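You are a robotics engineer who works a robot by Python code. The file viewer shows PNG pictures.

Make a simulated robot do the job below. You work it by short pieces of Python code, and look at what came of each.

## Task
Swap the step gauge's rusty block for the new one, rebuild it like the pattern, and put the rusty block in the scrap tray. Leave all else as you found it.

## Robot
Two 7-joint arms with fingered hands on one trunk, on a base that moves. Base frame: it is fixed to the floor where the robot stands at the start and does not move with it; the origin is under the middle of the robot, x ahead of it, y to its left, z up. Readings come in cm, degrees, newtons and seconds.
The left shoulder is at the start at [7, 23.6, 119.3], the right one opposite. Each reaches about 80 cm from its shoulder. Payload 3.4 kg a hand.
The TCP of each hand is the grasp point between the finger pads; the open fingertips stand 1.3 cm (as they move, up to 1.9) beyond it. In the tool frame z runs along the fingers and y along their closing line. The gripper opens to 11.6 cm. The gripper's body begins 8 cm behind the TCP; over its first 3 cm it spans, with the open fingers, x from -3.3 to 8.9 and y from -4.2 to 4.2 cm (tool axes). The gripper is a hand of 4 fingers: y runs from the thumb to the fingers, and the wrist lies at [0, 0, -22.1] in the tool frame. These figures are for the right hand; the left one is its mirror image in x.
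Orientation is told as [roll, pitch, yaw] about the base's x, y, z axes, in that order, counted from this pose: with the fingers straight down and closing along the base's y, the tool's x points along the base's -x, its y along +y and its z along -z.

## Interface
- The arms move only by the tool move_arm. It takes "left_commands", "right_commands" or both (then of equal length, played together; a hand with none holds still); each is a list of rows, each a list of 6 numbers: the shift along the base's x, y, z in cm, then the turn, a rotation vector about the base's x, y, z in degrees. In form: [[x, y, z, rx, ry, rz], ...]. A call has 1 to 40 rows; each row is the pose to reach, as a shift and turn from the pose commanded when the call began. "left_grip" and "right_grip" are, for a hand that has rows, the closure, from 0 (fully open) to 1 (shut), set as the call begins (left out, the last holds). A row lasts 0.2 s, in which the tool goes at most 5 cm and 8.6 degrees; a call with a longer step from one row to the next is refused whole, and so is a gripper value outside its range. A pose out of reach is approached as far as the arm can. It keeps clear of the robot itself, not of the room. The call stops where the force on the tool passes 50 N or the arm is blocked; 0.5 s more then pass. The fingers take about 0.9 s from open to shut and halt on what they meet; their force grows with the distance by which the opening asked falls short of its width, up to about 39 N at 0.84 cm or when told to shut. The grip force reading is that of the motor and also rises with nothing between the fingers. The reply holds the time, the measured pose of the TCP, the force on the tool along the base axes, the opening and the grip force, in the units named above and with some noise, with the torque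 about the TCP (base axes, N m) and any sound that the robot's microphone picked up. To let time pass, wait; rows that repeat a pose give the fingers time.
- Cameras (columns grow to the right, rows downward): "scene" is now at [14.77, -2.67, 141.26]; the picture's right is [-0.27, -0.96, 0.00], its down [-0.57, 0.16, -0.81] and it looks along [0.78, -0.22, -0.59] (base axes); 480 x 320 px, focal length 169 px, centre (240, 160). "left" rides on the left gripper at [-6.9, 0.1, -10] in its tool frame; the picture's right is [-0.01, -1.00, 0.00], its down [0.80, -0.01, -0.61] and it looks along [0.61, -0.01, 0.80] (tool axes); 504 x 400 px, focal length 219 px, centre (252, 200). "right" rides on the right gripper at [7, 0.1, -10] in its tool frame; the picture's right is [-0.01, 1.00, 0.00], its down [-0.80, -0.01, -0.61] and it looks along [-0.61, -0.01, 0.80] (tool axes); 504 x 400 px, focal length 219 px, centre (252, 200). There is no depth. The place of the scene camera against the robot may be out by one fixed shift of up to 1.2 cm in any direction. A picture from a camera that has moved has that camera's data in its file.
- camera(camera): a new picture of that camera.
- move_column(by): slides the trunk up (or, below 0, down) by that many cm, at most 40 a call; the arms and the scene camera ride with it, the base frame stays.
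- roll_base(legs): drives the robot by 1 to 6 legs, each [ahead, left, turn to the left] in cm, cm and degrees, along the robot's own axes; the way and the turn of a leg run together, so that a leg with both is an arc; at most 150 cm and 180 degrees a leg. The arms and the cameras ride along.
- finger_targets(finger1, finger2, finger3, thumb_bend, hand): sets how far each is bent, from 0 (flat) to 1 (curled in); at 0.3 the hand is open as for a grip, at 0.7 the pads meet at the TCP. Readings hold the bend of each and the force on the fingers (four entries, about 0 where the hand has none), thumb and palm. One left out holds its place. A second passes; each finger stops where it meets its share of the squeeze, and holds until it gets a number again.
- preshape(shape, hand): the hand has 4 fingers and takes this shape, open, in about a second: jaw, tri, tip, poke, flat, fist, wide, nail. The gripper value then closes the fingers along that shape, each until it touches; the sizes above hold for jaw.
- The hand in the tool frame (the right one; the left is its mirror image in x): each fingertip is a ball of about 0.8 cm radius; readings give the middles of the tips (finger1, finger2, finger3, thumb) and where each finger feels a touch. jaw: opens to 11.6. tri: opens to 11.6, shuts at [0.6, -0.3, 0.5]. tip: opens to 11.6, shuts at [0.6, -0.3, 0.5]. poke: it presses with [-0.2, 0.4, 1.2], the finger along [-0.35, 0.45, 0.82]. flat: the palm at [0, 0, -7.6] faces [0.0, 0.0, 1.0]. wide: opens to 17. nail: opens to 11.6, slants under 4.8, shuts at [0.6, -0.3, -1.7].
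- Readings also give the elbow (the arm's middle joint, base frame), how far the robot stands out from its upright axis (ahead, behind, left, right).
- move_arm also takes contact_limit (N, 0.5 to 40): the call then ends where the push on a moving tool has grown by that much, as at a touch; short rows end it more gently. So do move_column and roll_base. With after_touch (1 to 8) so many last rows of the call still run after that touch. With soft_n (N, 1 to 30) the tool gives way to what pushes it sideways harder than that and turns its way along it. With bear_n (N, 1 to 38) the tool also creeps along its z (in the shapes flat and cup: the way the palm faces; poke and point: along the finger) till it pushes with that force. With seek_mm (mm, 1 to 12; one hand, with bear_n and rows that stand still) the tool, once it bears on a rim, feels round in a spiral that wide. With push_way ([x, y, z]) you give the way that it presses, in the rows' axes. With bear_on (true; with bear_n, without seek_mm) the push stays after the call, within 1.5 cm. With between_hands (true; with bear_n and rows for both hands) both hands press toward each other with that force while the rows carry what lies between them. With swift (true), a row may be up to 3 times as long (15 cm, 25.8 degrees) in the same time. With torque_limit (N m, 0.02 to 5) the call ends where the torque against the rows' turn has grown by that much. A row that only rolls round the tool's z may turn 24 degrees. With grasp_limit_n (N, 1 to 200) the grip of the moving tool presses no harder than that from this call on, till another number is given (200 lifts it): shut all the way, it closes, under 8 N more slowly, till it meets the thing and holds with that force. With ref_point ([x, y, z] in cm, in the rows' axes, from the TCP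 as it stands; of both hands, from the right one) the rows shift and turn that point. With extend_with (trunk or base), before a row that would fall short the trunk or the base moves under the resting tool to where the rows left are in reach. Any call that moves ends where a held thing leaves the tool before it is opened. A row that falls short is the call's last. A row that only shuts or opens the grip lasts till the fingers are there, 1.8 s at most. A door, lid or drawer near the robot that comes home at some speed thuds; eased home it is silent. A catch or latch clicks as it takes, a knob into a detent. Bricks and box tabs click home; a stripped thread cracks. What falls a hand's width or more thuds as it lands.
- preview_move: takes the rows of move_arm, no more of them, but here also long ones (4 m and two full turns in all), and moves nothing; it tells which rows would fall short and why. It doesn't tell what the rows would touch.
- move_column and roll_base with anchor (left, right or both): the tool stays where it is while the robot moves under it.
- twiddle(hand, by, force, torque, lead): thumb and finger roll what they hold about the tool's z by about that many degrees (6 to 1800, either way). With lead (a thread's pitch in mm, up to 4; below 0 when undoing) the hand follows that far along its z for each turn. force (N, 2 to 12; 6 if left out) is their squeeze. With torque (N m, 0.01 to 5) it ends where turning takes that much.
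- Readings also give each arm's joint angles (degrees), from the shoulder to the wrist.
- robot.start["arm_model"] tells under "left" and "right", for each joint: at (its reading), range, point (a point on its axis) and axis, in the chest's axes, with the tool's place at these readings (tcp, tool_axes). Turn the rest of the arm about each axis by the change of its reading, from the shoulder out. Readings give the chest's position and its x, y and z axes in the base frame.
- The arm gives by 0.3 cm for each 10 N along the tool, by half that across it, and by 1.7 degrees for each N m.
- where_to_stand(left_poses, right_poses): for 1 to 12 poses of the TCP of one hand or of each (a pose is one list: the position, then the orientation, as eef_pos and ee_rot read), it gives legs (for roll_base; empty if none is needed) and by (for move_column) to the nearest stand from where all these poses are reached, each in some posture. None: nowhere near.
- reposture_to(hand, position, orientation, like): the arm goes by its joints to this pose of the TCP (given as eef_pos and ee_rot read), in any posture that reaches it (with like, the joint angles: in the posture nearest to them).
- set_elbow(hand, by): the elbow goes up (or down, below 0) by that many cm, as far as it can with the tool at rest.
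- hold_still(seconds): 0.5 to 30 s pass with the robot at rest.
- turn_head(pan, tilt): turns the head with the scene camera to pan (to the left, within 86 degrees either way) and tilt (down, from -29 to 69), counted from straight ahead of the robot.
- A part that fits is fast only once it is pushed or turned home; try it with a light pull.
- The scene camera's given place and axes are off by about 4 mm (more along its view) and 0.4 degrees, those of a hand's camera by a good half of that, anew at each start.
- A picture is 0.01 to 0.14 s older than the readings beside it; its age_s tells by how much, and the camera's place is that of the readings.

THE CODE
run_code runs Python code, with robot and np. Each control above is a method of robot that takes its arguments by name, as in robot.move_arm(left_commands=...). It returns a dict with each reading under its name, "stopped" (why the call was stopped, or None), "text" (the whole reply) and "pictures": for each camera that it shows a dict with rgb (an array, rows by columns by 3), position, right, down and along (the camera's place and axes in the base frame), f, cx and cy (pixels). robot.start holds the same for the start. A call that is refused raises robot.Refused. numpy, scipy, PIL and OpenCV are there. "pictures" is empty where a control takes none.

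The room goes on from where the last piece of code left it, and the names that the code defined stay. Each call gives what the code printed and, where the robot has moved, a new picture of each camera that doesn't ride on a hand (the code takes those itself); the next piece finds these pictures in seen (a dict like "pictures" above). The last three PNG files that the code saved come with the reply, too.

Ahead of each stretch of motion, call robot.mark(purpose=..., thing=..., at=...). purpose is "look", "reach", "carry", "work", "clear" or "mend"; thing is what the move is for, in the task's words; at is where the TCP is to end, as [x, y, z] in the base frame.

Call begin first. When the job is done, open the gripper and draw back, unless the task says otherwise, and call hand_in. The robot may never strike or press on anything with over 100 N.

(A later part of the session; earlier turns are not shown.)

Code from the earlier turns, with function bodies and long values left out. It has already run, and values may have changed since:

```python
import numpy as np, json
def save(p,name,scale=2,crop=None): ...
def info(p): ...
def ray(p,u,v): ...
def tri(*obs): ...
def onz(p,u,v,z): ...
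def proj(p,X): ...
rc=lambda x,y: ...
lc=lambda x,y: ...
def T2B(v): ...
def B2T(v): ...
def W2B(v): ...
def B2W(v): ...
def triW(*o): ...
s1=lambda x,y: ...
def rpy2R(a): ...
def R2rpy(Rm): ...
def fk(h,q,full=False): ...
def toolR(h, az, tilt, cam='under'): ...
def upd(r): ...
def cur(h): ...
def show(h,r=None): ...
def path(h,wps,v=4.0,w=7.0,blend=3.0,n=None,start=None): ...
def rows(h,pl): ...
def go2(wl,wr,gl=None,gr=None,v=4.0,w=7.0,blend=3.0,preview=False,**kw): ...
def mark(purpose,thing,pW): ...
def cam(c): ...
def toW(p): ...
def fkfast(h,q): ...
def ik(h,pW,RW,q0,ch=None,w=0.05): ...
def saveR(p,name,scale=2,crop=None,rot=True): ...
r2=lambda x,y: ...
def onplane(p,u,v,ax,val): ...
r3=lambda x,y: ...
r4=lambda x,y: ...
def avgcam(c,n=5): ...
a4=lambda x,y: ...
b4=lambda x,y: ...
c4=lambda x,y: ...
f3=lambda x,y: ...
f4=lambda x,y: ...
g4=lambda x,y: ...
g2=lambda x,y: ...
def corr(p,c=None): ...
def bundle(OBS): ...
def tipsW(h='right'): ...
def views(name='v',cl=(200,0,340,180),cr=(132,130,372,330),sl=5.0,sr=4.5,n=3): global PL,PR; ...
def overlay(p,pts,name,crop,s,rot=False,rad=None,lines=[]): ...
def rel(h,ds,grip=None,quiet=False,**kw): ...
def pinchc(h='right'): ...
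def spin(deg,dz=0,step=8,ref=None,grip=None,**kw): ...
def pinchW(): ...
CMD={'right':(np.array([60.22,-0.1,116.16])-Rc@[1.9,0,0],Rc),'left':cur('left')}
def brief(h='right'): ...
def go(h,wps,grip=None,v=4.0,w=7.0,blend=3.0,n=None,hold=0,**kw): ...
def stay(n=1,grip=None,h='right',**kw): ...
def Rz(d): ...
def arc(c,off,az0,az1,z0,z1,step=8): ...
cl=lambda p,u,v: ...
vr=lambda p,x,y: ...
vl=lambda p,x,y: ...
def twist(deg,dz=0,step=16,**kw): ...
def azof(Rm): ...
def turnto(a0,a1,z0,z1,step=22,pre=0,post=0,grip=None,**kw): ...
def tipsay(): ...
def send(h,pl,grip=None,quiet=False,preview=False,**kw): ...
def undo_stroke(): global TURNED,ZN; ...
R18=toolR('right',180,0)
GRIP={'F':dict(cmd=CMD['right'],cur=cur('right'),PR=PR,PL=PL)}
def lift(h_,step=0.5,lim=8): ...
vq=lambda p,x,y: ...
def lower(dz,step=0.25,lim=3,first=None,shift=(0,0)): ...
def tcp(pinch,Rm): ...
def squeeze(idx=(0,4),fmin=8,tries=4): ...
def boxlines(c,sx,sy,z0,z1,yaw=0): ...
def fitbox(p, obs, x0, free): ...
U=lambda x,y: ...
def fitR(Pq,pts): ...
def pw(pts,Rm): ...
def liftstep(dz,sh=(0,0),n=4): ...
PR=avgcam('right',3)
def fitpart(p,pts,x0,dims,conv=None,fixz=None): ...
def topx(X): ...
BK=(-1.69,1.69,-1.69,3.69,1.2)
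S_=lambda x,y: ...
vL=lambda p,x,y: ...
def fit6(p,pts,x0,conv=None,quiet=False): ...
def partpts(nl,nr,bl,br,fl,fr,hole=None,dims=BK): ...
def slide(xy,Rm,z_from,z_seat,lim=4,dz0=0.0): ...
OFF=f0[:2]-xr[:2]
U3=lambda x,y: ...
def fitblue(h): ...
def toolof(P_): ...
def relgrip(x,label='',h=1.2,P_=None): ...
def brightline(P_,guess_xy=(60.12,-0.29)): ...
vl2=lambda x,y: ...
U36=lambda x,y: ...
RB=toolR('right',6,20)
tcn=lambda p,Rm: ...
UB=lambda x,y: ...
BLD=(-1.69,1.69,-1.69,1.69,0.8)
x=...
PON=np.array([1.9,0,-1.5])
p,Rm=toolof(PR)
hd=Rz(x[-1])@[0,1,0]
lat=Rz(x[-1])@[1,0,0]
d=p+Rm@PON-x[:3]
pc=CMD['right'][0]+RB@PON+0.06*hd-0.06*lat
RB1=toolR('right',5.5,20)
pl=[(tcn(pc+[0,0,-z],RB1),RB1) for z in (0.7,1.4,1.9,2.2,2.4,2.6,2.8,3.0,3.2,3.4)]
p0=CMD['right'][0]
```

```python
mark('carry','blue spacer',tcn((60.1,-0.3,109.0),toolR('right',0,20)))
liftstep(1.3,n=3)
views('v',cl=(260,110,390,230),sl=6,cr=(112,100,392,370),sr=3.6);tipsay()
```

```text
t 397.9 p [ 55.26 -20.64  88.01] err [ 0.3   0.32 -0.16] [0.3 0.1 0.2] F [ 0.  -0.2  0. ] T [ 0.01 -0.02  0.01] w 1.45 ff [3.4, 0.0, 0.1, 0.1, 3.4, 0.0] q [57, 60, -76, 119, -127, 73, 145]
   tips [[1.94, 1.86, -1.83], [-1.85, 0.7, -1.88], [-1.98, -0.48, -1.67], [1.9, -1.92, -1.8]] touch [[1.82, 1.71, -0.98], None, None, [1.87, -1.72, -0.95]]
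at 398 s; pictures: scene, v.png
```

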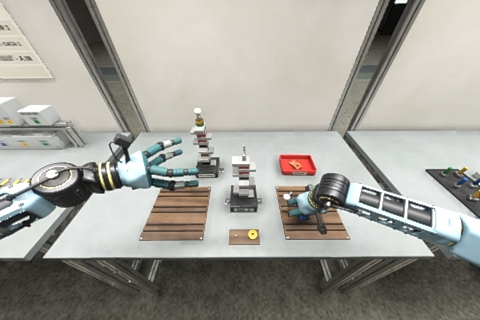

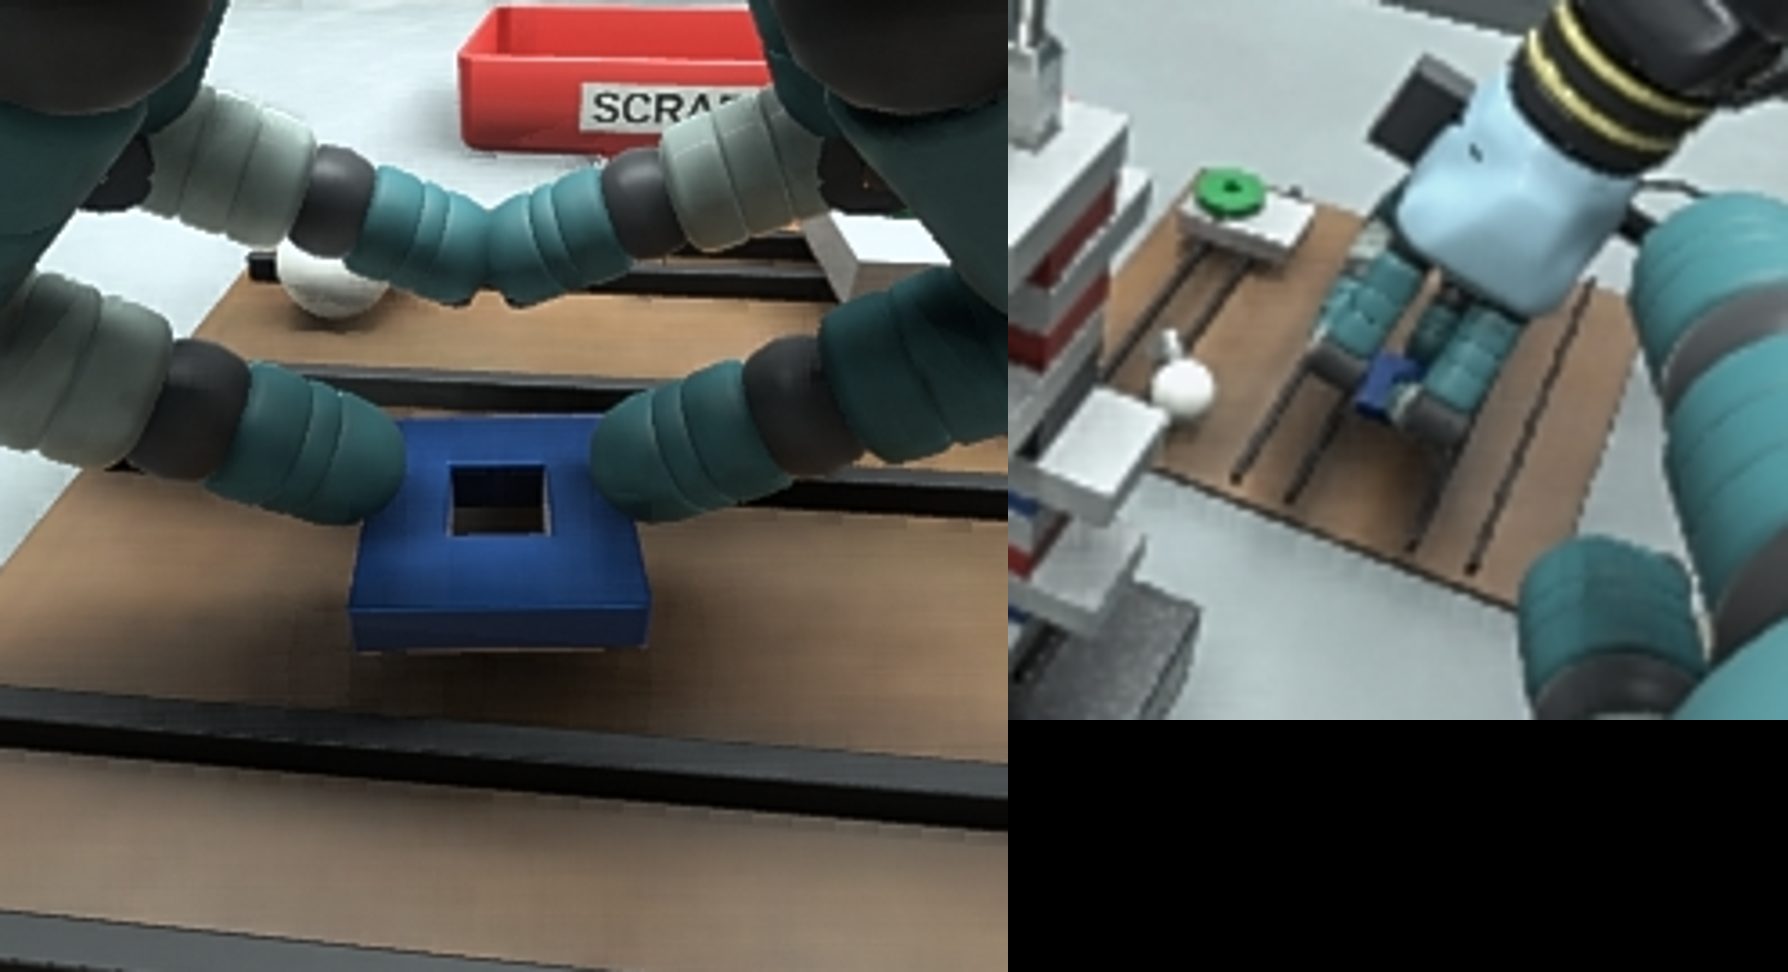

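```python
p0=CMD['right'][0]
mark('mend','blue spacer',p0+[3.25,0,-0.5])
pl=[(p0+[dx,0,dz],RB1) for dx,dz in ((0.3,0.15),(1.1,0.2),(2.1,0.2),(2.9,0.15),(3.25,0.05))]
send('right',pl+[pl[-1]])
views('v',cl=(260,110,390,230),sl=6,cr=(112,100,392,370),sr=3.6);tipsay()
```

```text
t 399.3 p [ 58.47 -20.7   88.07] err [ 0.26  0.25 -0.15] [ 0.3 -0.2  0.2] F [-0.7  0.9 -0.2] T [-0.01  0.01  0.03] w 1.45 ff [3.3, 0.1, 0.0, 0.0, 3.5, 0.0] q [58, 56, -74, 112, -126, 73, 141]
   tips [[1.94, 1.86, -1.83], [-1.85, 0.7, -1.88], [-1.98, -0.48, -1.67], [1.9, -1.92, -1.8]] touch [[1.84, 1.72, -0.92], None, None, [1.96, -1.65, -1.03]]
at 399 s; pictures: scene, v.png
```

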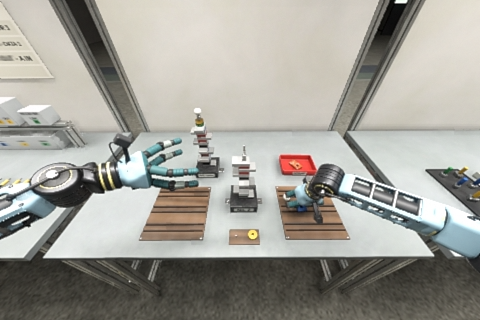

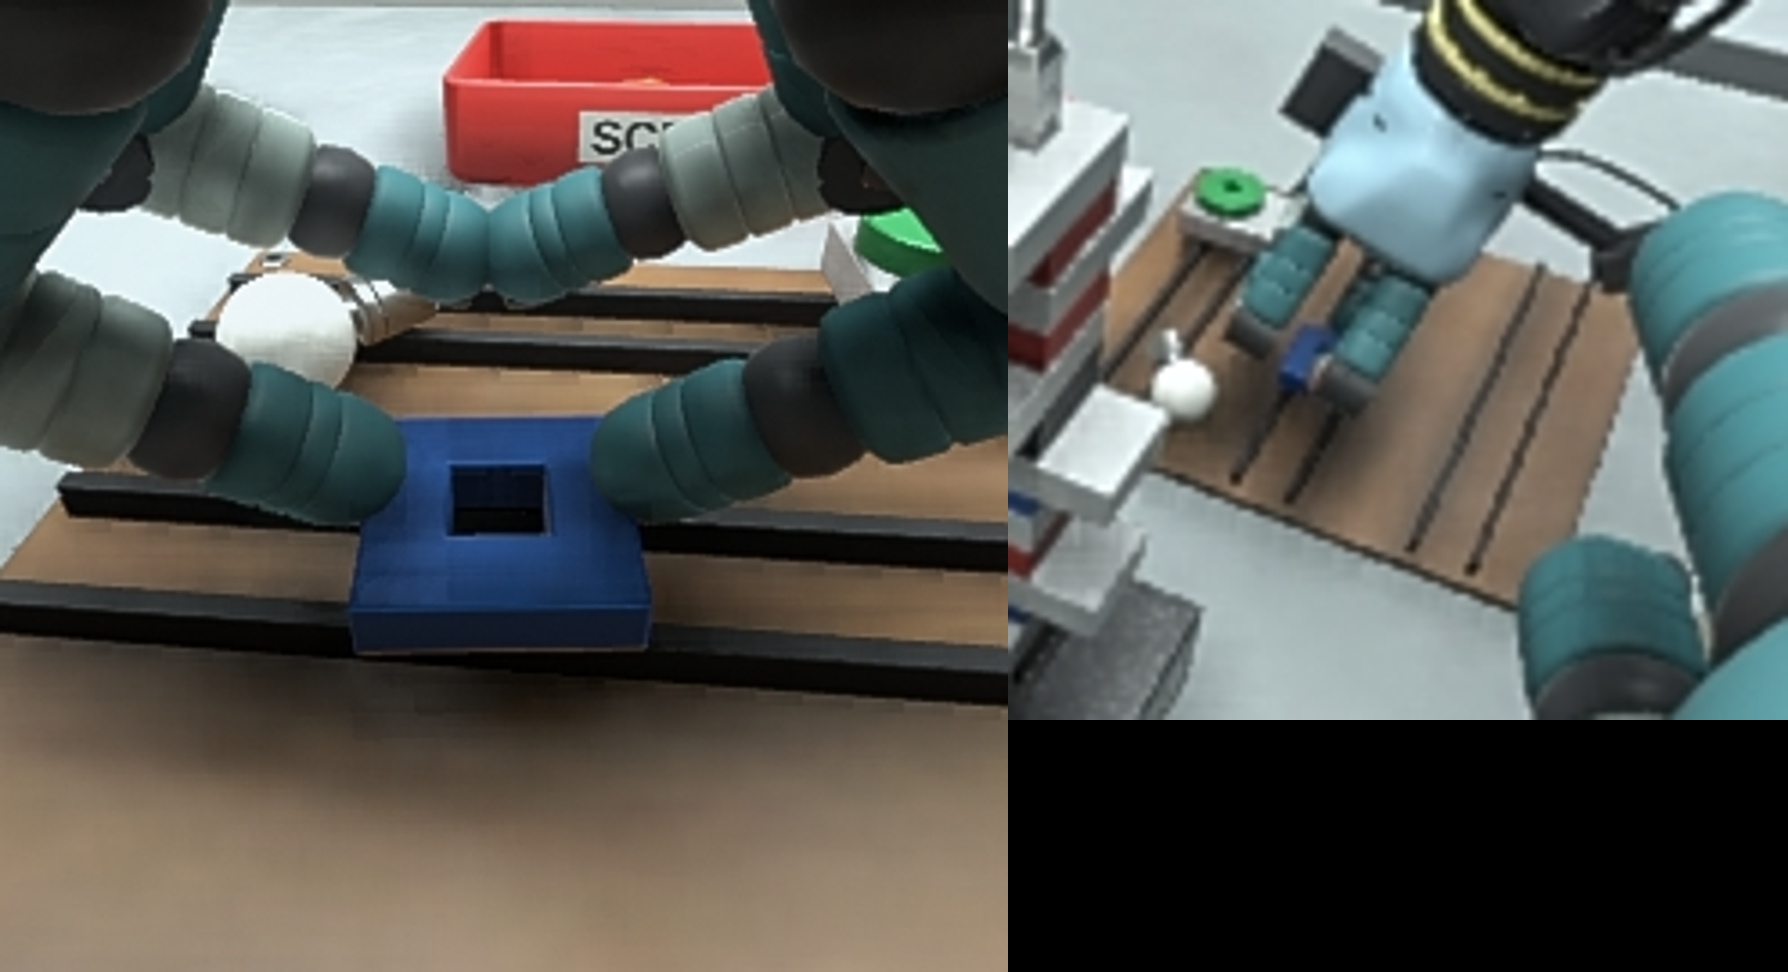

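```python
PON=np.array([1.9,0,-1.7])
pc=CMD['right'][0]+RB1@PON+[-0.05,0,0]
RB0=toolR('right',0,20)
pl=[(tcn(pc+[0,0,-z],Rm_),Rm_) for z,Rm_ in ((0.1,toolR('right',2.5,20)),(0.25,RB0),(0.4,RB0),(0.55,RB0),(0.7,RB0),(0.85,RB0))]
r=send('right',pl,contact_limit=1.5)
views('v',cl=(260,110,390,230),sl=6,cr=(112,100,392,370),sr=3.6);tipsay()
```

```text
t 400.9 p [ 58.31 -20.86  87.94] err [ 0.14  0.31 -0.05] [ 0.2  0.  -0.2] F [-0.4  0.2  0.4] T [-0.01 -0.    0.  ] w 1.36 ff [4.3, 0.0, 0.0, 0.1, 4.6, 0.0] q [58, 55, -74, 112, -128, 75, 148]
  >> stopped in row 5 (right hand): the force on the tool changed by as much as was asked; the commanded pose now lies on the row's line, as far along as the tool got []
   tips [[1.94, 1.86, -1.83], [-1.87, 0.73, -1.64], [-1.98, -0.48, -1.67], [1.9, -1.92, -1.8]] touch [[1.93, 1.74, -0.92], None, None, [2.01, -1.72, -0.89]]
at 401 s; pictures: scene, v.png
```

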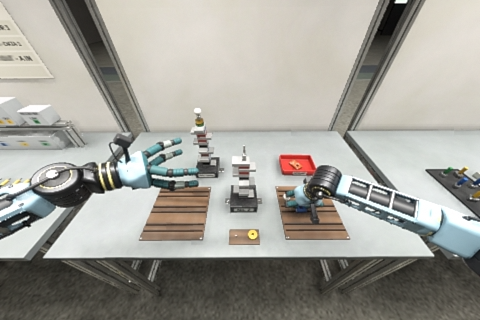

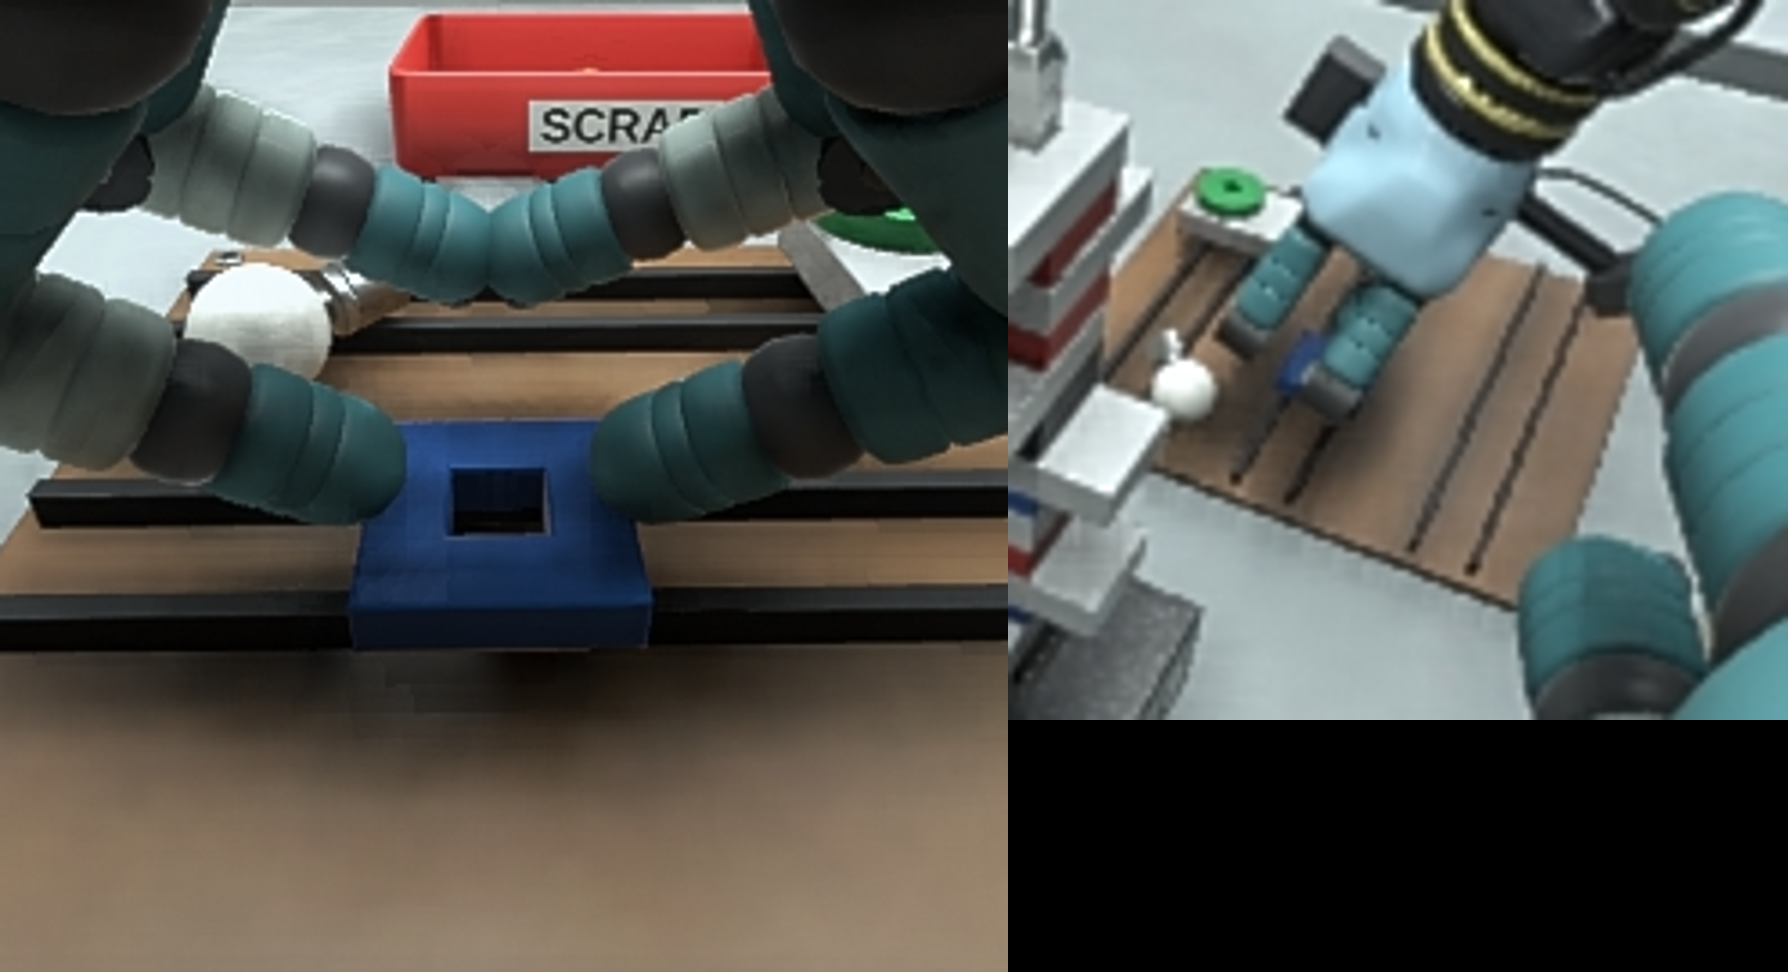

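```python
p0=CMD['right'][0]
stay(2,grip=0.61,quiet=True)
r=send('right',[(p0+[0.03,0,-z],RB0) for z in (0.35,0.65,0.85,1.0,1.15)],contact_limit=2.5)
views('v',cl=(260,110,390,230),sl=6,cr=(112,100,392,370),sr=3.6);tipsay();print(tipsW())
```

```text
t 403.9 p [ 58.25 -20.93  86.92] err [0.05 0.24 0.  ] [0.2 0.1 0.2] F [ 0.5 -0.7  1.7] T [-0.07  0.05  0.01] w 4.51 ff [0.0, 0.0, 0.0, 0.0, 1.6, 0.1] q [57, 55, -75, 111, -128, 74, 148]
  >> stopped in row 5 (right hand): the force on the tool changed by as much as was asked; the commanded pose now lies on the row's line, as far along as the tool got []
   tips [[1.88, 2.84, -1.46], [-1.89, 2.8, -1.38], [-1.85, -2.79, -1.4], [1.8, -2.81, -1.4]] touch [None, None, None, [2.29, -2.68, -0.53]]
[[ 55.97 -18.1   87.66]
 [ 59.55 -18.14  88.87]
 [ 59.52 -23.73  88.86]
 [ 56.09 -23.75  87.61]]
at 404 s; pictures: scene, v.png
```

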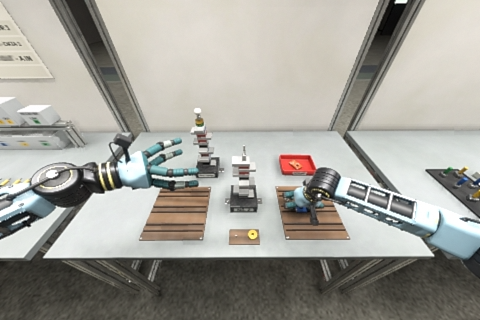

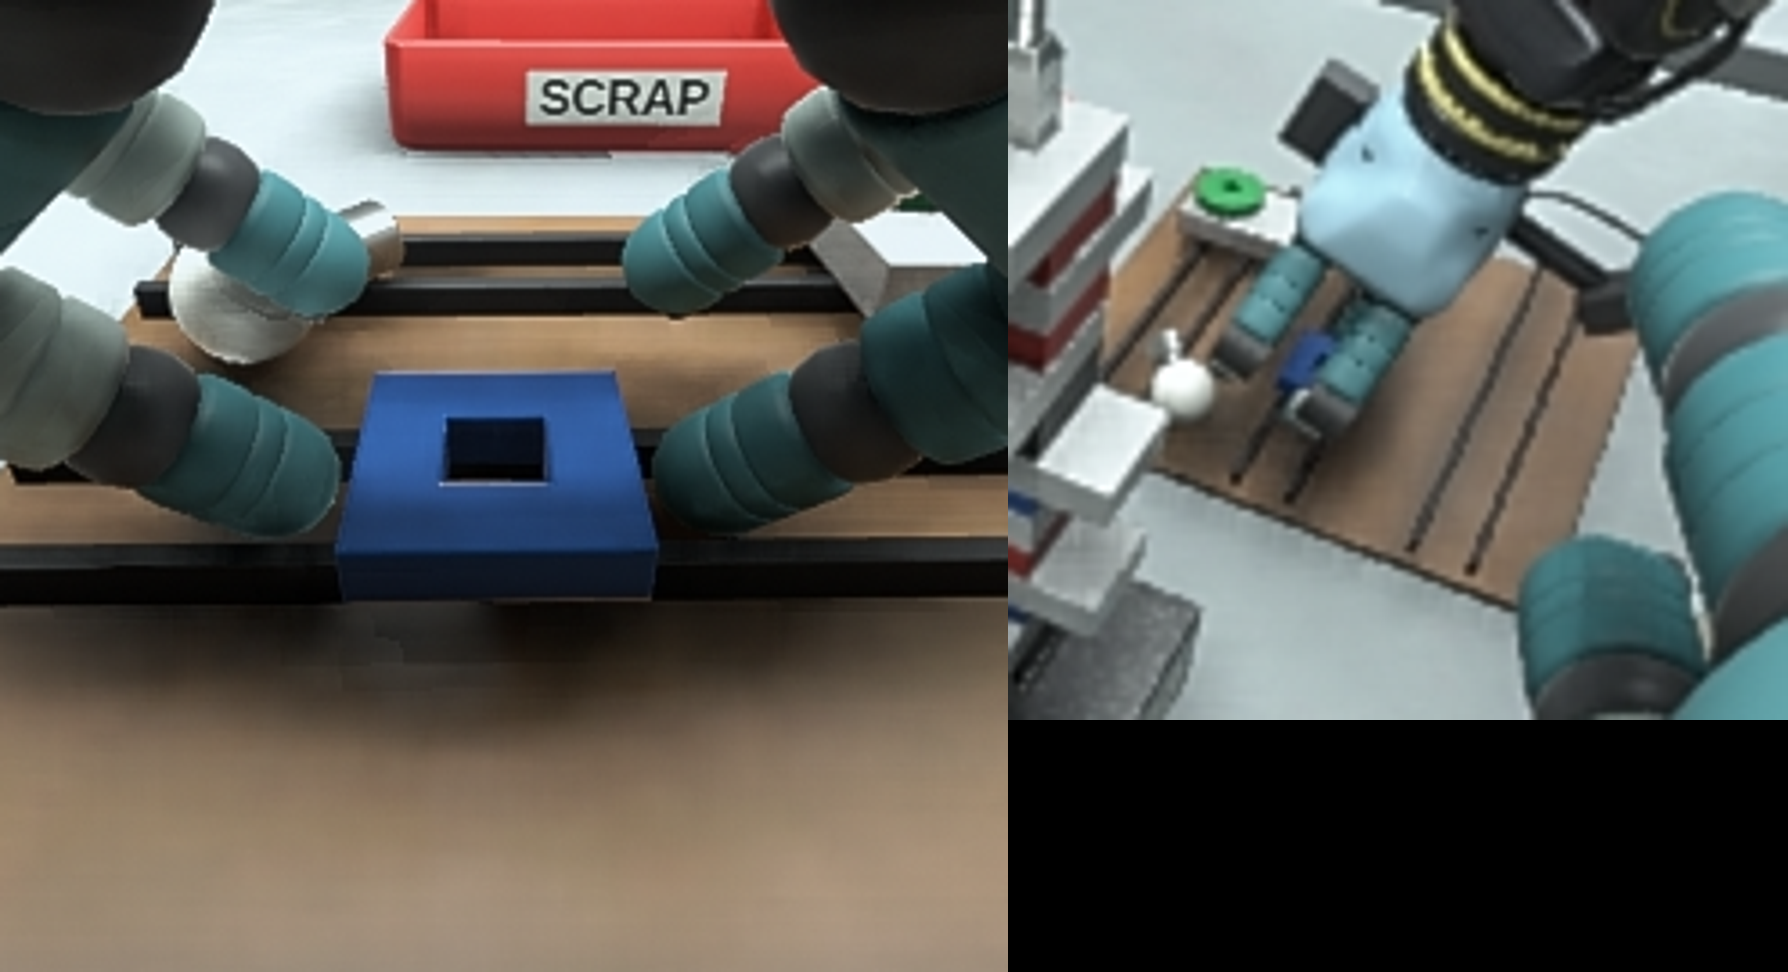

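```python
p0=CMD['right'][0]
r=send('right',[(p0+[0,0,-0.05],RB0)]*5,grip=1,grasp_limit_n=13,quiet=True)
print(squeeze(fmin=10));brief()
views('v',cl=(260,110,390,230),sl=6,cr=(112,100,392,370),sr=3.6);tipsay();print(tipsW())
```

```text
True
t 406.6 p [ 58.25 -20.92  86.87] err [0.05 0.25 0.  ] [ 0.3 -0.2  0.1] F [-0.2 -0.   0. ] T [-0.02 -0.01 -0.04] w 1.8 ff [10.7, 0.0, 0.1, 0.0, 10.8, 0.0] q [57, 55, -75, 111, -129, 74, 148]
   tips [[1.96, 2.28, -1.63], [-1.89, 0.54, -1.72], [-1.9, -0.54, -1.78], [1.78, -2.12, -1.92]] touch [[1.89, 1.84, -1.8], None, None, [1.89, -1.62, -1.75]]
[[ 55.85 -18.65  87.73]
 [ 59.43 -20.39  89.14]
 [ 59.42 -21.47  89.19]
 [ 55.92 -23.05  88.05]]
at 407 s; pictures: scene, v.png
```

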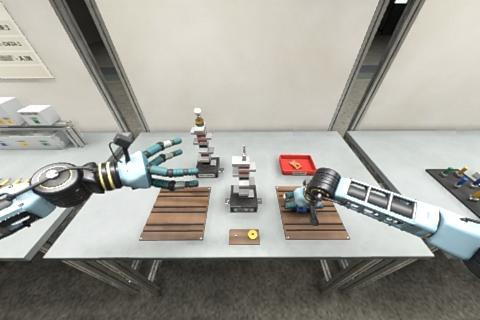

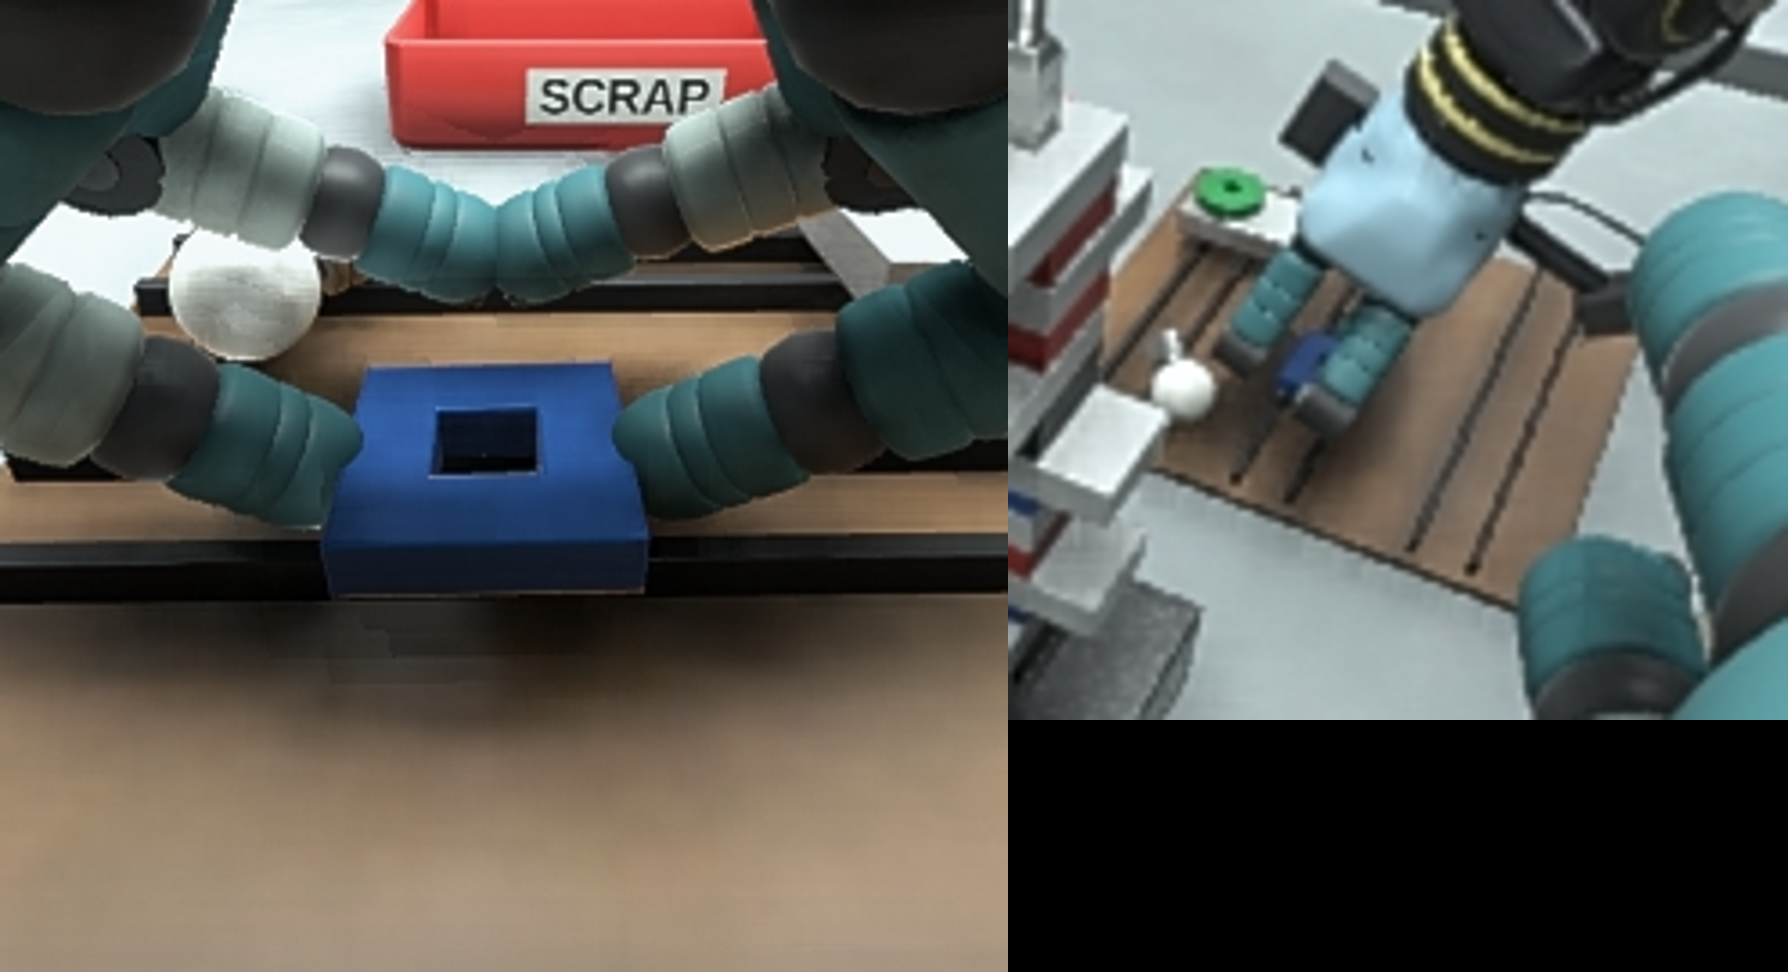

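```python
x=fit6(PR,partpts((322,547),(649,540),(331,597),(643,590),(368,367),(610,364),[(430,478),(543,476),(437,409),(538,407)],BLD),[56,-21,88.1,0,0,-90],conv=UB)
PON=np.array([1.9,0,-1.75])
p,Rm=toolof(PR);hd=Rz(x[-1])@[0,1,0];lat=Rz(x[-1])@[1,0,0];d=p+Rm@PON-x[:3];al,la,zz=d@hd,d@lat,d[2]+0.4;print(al,la,zz,'az',np.degrees(np.arctan2(Rm[1,2],Rm[0,2])))
RB9=toolR('right',90,20);RB4=toolR('right',45,20)
p0=CMD['right'][0]+RB0@PON
tgt=np.array([60.14+la-0.1,-0.06+al-0.28]);print(tgt)
mark('carry','blue spacer',tcn((tgt[0],tgt[1],108.4),RB9))
wp=[(tcn(p0+[0,0,3.5],RB0),RB0),(tcn((57.5,-15.5,104),RB4),RB4),(tcn((59.5,-7,115.2),RB9),RB9),(tcn((tgt[0],tgt[1],114.9),RB9),RB9)]
if abs(zz)<0.28 and go('right',wp,v=2.5,w=6,preview=True):
    go('right',wp,v=2.5,w=6,blend=2.5,hold=2)
    views('v',cr=(112,100,392,370),sr=3.6);tipsay()
```

```text
fit6 [55.94, -20.71, 88.3, -0.79, -0.15, -90.15] rms 0.27
-0.018117239932644302 0.1487236933931435 -0.03372006529439486 az 0.7601815826091278
[60.18872369 -0.35811724]
every row is in reach
t 411.6 p [ 60.56   2.41 113.93] err [0.37 0.38 0.02] [ 0.   0.1 -0.2] F [ 0.2  0.3 -0. ] T [-0.04  0.02  0.03] w 1.71 ff [11.3, 0.1, 0.0, 0.0, 11.3, 0.0] q [91, 13, -64, 71, -88, 98, 60]
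   tips [[1.96, 2.28, -1.63], [-1.94, 0.46, -1.65], [-1.85, -0.51, -1.77], [1.81, -2.12, -1.73]] touch [[1.92, 1.78, -1.71], None, None, [1.77, -1.53, -1.72]]
at 412 s; pictures: scene, v.png
```

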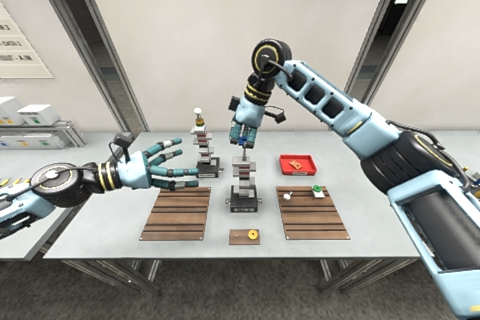

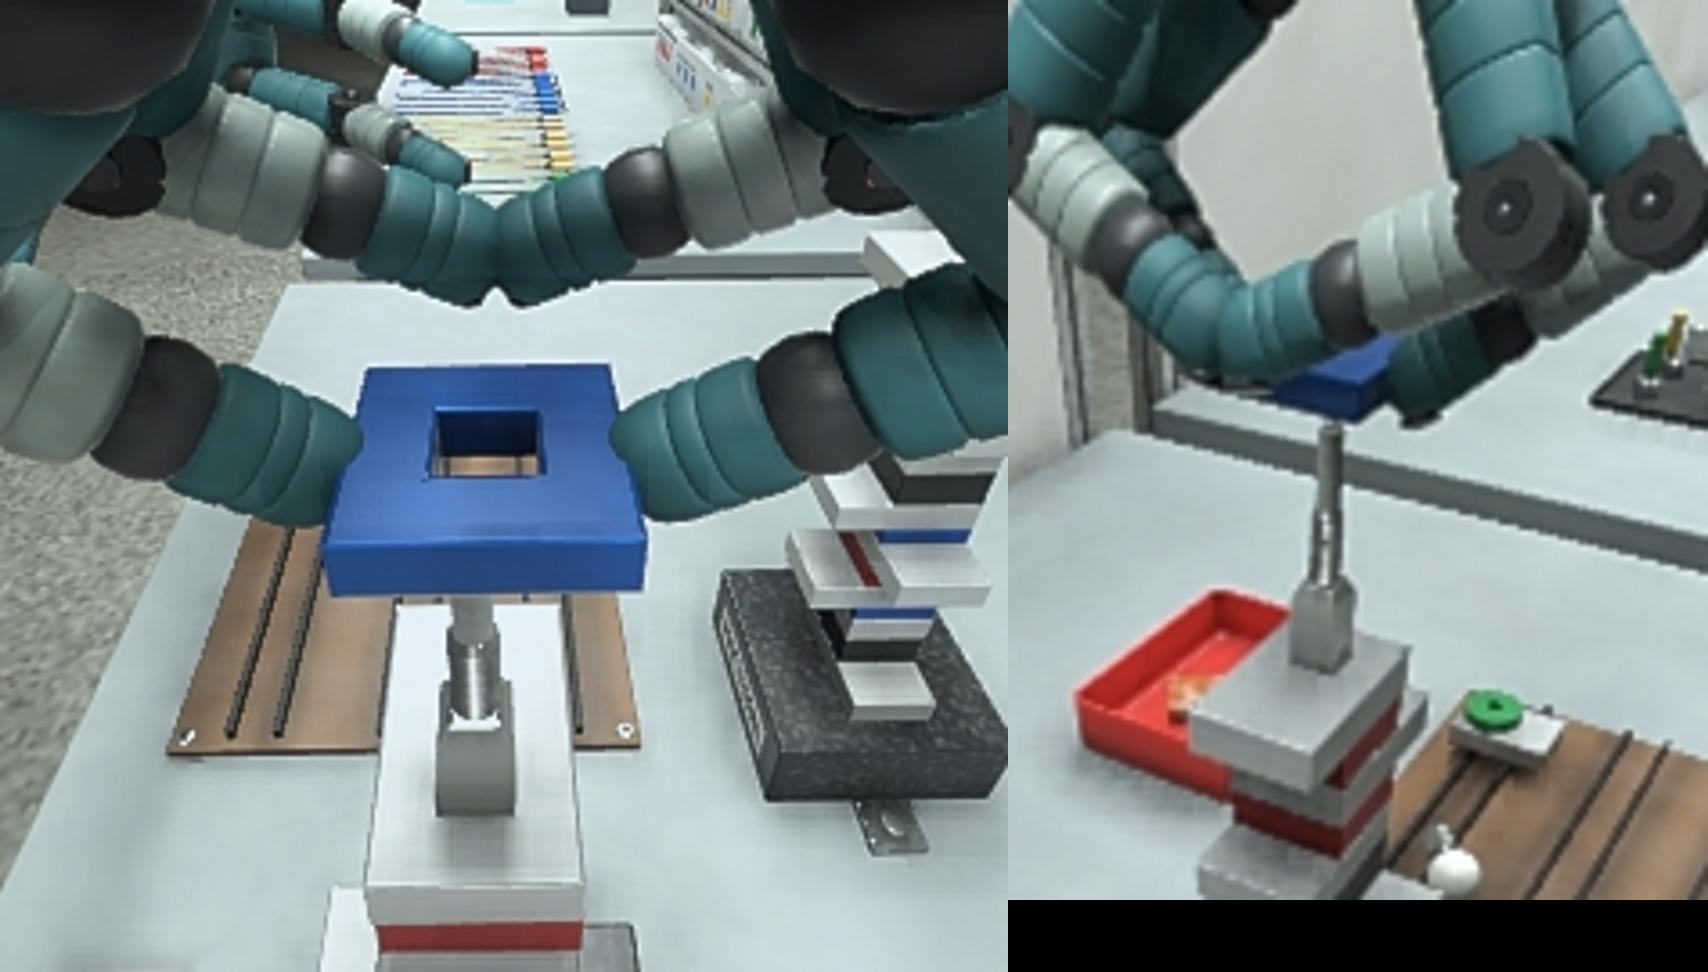

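```python
x=fit6(PR,partpts((323,545),(648,539),(331,597),(642,590),(368,367),(610,364),[(429,479),(546,477),(436,409),(539,408)],BLD),[60.1,0,115.3,0,0,0],conv=UB)
xs=fitpart(PR,{(-1,-1,1):(365,885),(1,-1,1):(584,883),(-1,1,1):(397,605),(1,1,1):(561,603)},[60.1,0,108,0],BK,conv=UB,fixz=108.0)
xs=fitpart(PR,{(-1,-1,1):(365,885),(1,-1,1):(584,883),(-1,1,1):(397,605),(1,1,1):(561,603)},[60.1,0,108,0],BK,conv=UB)
print('bright',onplane(corr(PR),*UB(476,727),2,109.9)[:2]-OFF,'hole edge',onplane(corr(PR),*UB(476,817),2,108.0)+[0,0.65,0])
```

```text
fit6 [60.3, -0.02, 115.31, 0.0, -0.67, -0.33] rms 0.35
  fit [ 6.001e+01  1.000e-02  1.080e+02 -4.000e-02] res [ 0.2 -0.1 -0.1  0.2 -0.6 -0.1  0.5 -0.1  0. ]
  fit [ 6.0010e+01 -1.0000e-02  1.0804e+02 -4.0000e-02] res [ 0.3 -0.2 -0.2  0.2 -0.6  0.   0.4  0. ]
bright [60.07585838 -0.06928417] hole edge [ 6.001e+01 -3.000e-02  1.080e+02]
at 412 s; pictures: none, as the robot has not moved
```

```python
pc=CMD['right'][0]+RB9@PON;xy=pc[:2]+[-0.25,-0.01]
zs=[114.7,114.2,113.5,112.7,111.9,111.2,110.7,110.4,110.1,109.8,109.5,109.2,108.9,108.65,108.45,108.25,108.05,107.85]
r=send('right',[(tcn((xy[0],xy[1],z),RB9),RB9) for z in zs],contact_limit=3.5)
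views('v',cr=(112,100,392,370),sr=3.6);tipsay();print(pinchW())
```

```text
t 416.1 p [ 60.2    2.34 107.41] err [0.26 0.33 0.  ] [0.  0.3 0.1] F [2.6 0.7 0.6] T [-0.02  0.02  0.06] w 1.74 ff [11.0, 0.0, 0.0, 0.0, 13.8, 0.1] q [84, 16, -67, 78, -91, 92, 60]
  >> stopped in row 18 (right hand): the force on the tool changed by as much as was asked; the commanded pose now lies on the row's line, as far along as the tool got []
   tips [[1.86, 2.22, -1.79], [-1.94, 0.46, -1.65], [-1.85, -0.51, -1.77], [1.81, -2.12, -1.73]] touch [[1.79, 1.78, -1.82], None, None, [1.93, -1.61, -1.83]]
[6.0160e+01 1.5000e-02 1.0844e+02]
at 416 s; pictures: scene, v.png
```

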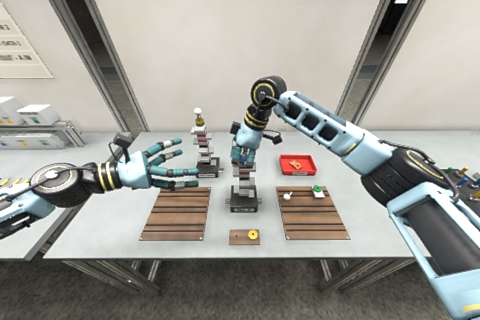

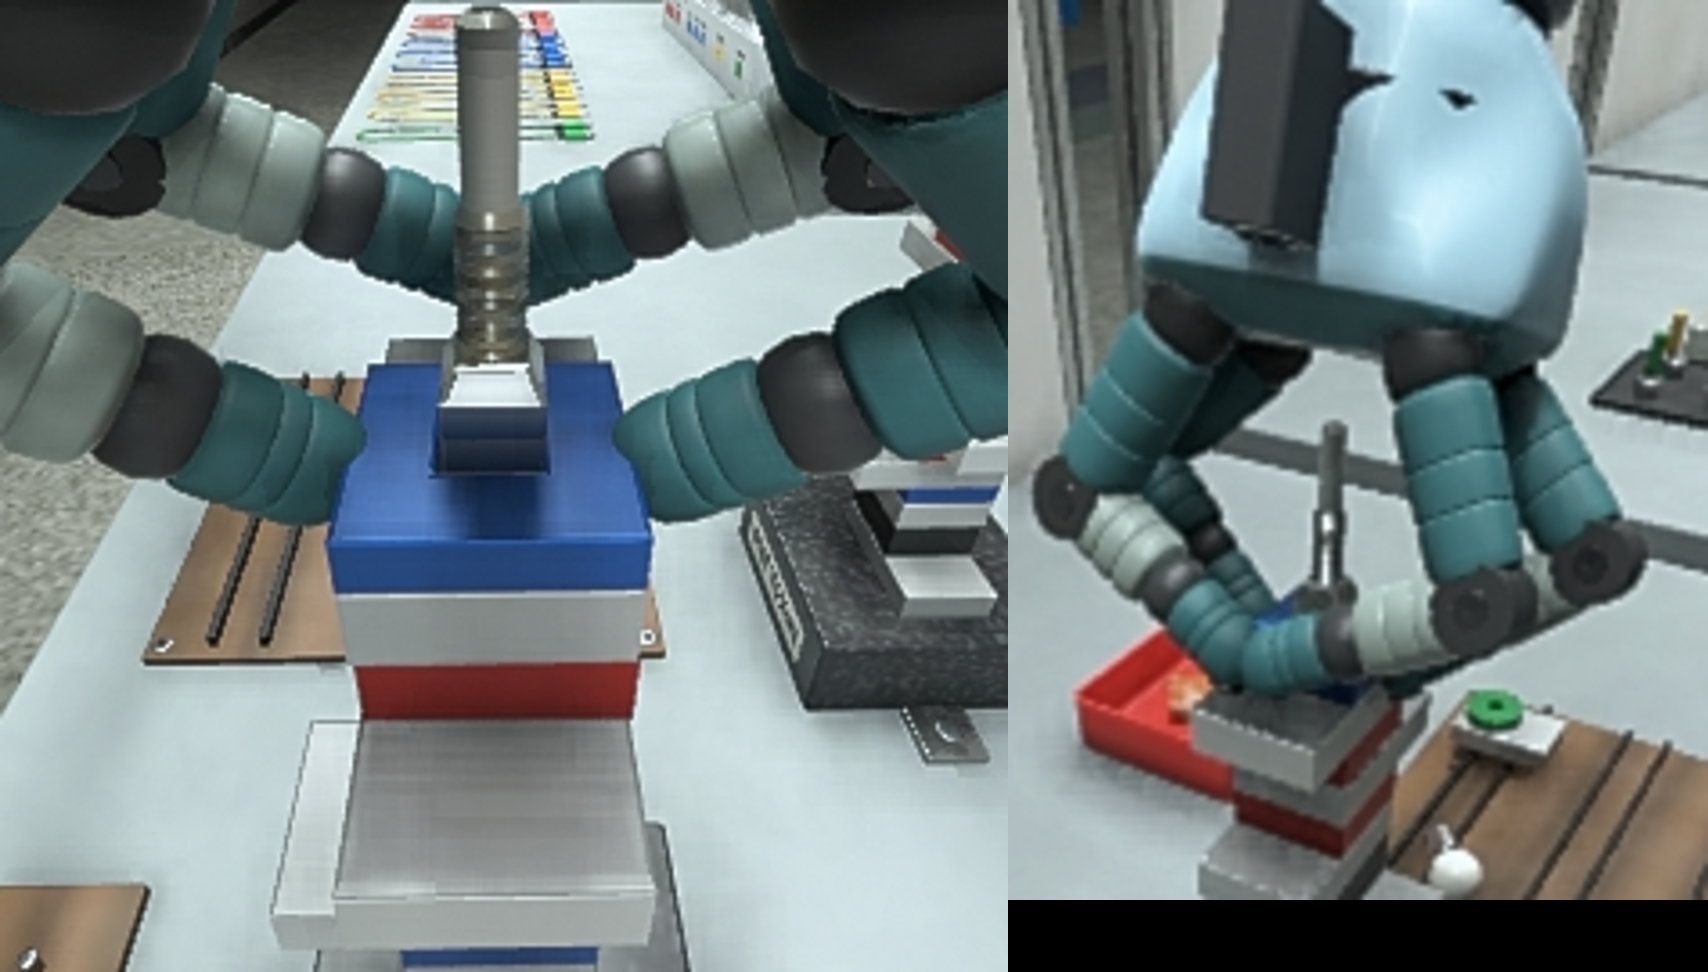

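```python
mark('clear','blue spacer',(60.1,-6,111))
r=upd(robot.preshape(shape='jaw',hand='right'));brief();tipsay()
FP=np.array([62.9,-29.2,88.42])
mark('reach','gauge block (tongue to the front) with green ring',FP)
R13=toolR('right',135,8)
wp=[((60.0,-2.5,109.2),RB9),((60.3,-8.5,109.5),toolR('right',100,17)),((62,-21,100),R13),(FP+[0,0,5],R18),(FP+[0,0,1.6],R18)]
if go('right',wp,v=3.6,w=7.5,blend=2.0,preview=True):
    go('right',wp,grip=0.59,v=3.6,w=7.5,blend=2.0,hold=1)
    views('v',cl=(260,110,390,230),sl=6,cr=(112,100,392,370),sr=3.6);tipsay();print(tipsW())
```

```text
t 417.0 p [ 60.16   2.4  107.46] err [0.22 0.38 0.05] [0.1 0.3 0. ] F [ 0.4 -0.1  0.2] T [-0.01  0.03  0.04] w 11.36 ff [0.0, 0.0, 0.0, 0.0, 0.0, 0.0] q [84, 16, -67, 78, -91, 92, 60]
   tips [[1.85, 6.25, 0.5], [-1.9, 6.09, 0.61], [-1.89, -6.08, 0.57], [1.87, -6.53, 0.52]] touch None
every row is in reach
t 421.0 p [ 62.91 -29.14  90.  ] err [ 0.01  0.06 -0.02] [-0.4 -0.1 -0.2] F [ 0.3  0.4 -0.5] T [ 0.02 -0.    0.02] w 4.79 ff [0.0, 0.1, 0.0, 0.0, 0.0, 0.0] q [71, 48, -76, 78, -103, 87, -60]
   tips [[1.91, 3.14, 0.45], [-1.85, 3.03, 0.35], [-1.85, -3.25, 0.36], [1.89, -3.2, 0.39]] touch None
[[ 64.81 -32.29  89.58]
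 [ 61.05 -32.17  89.67]
 [ 61.07 -25.89  89.61]
 [ 64.81 -25.95  89.59]]
at 421 s; pictures: scene, v.png
```

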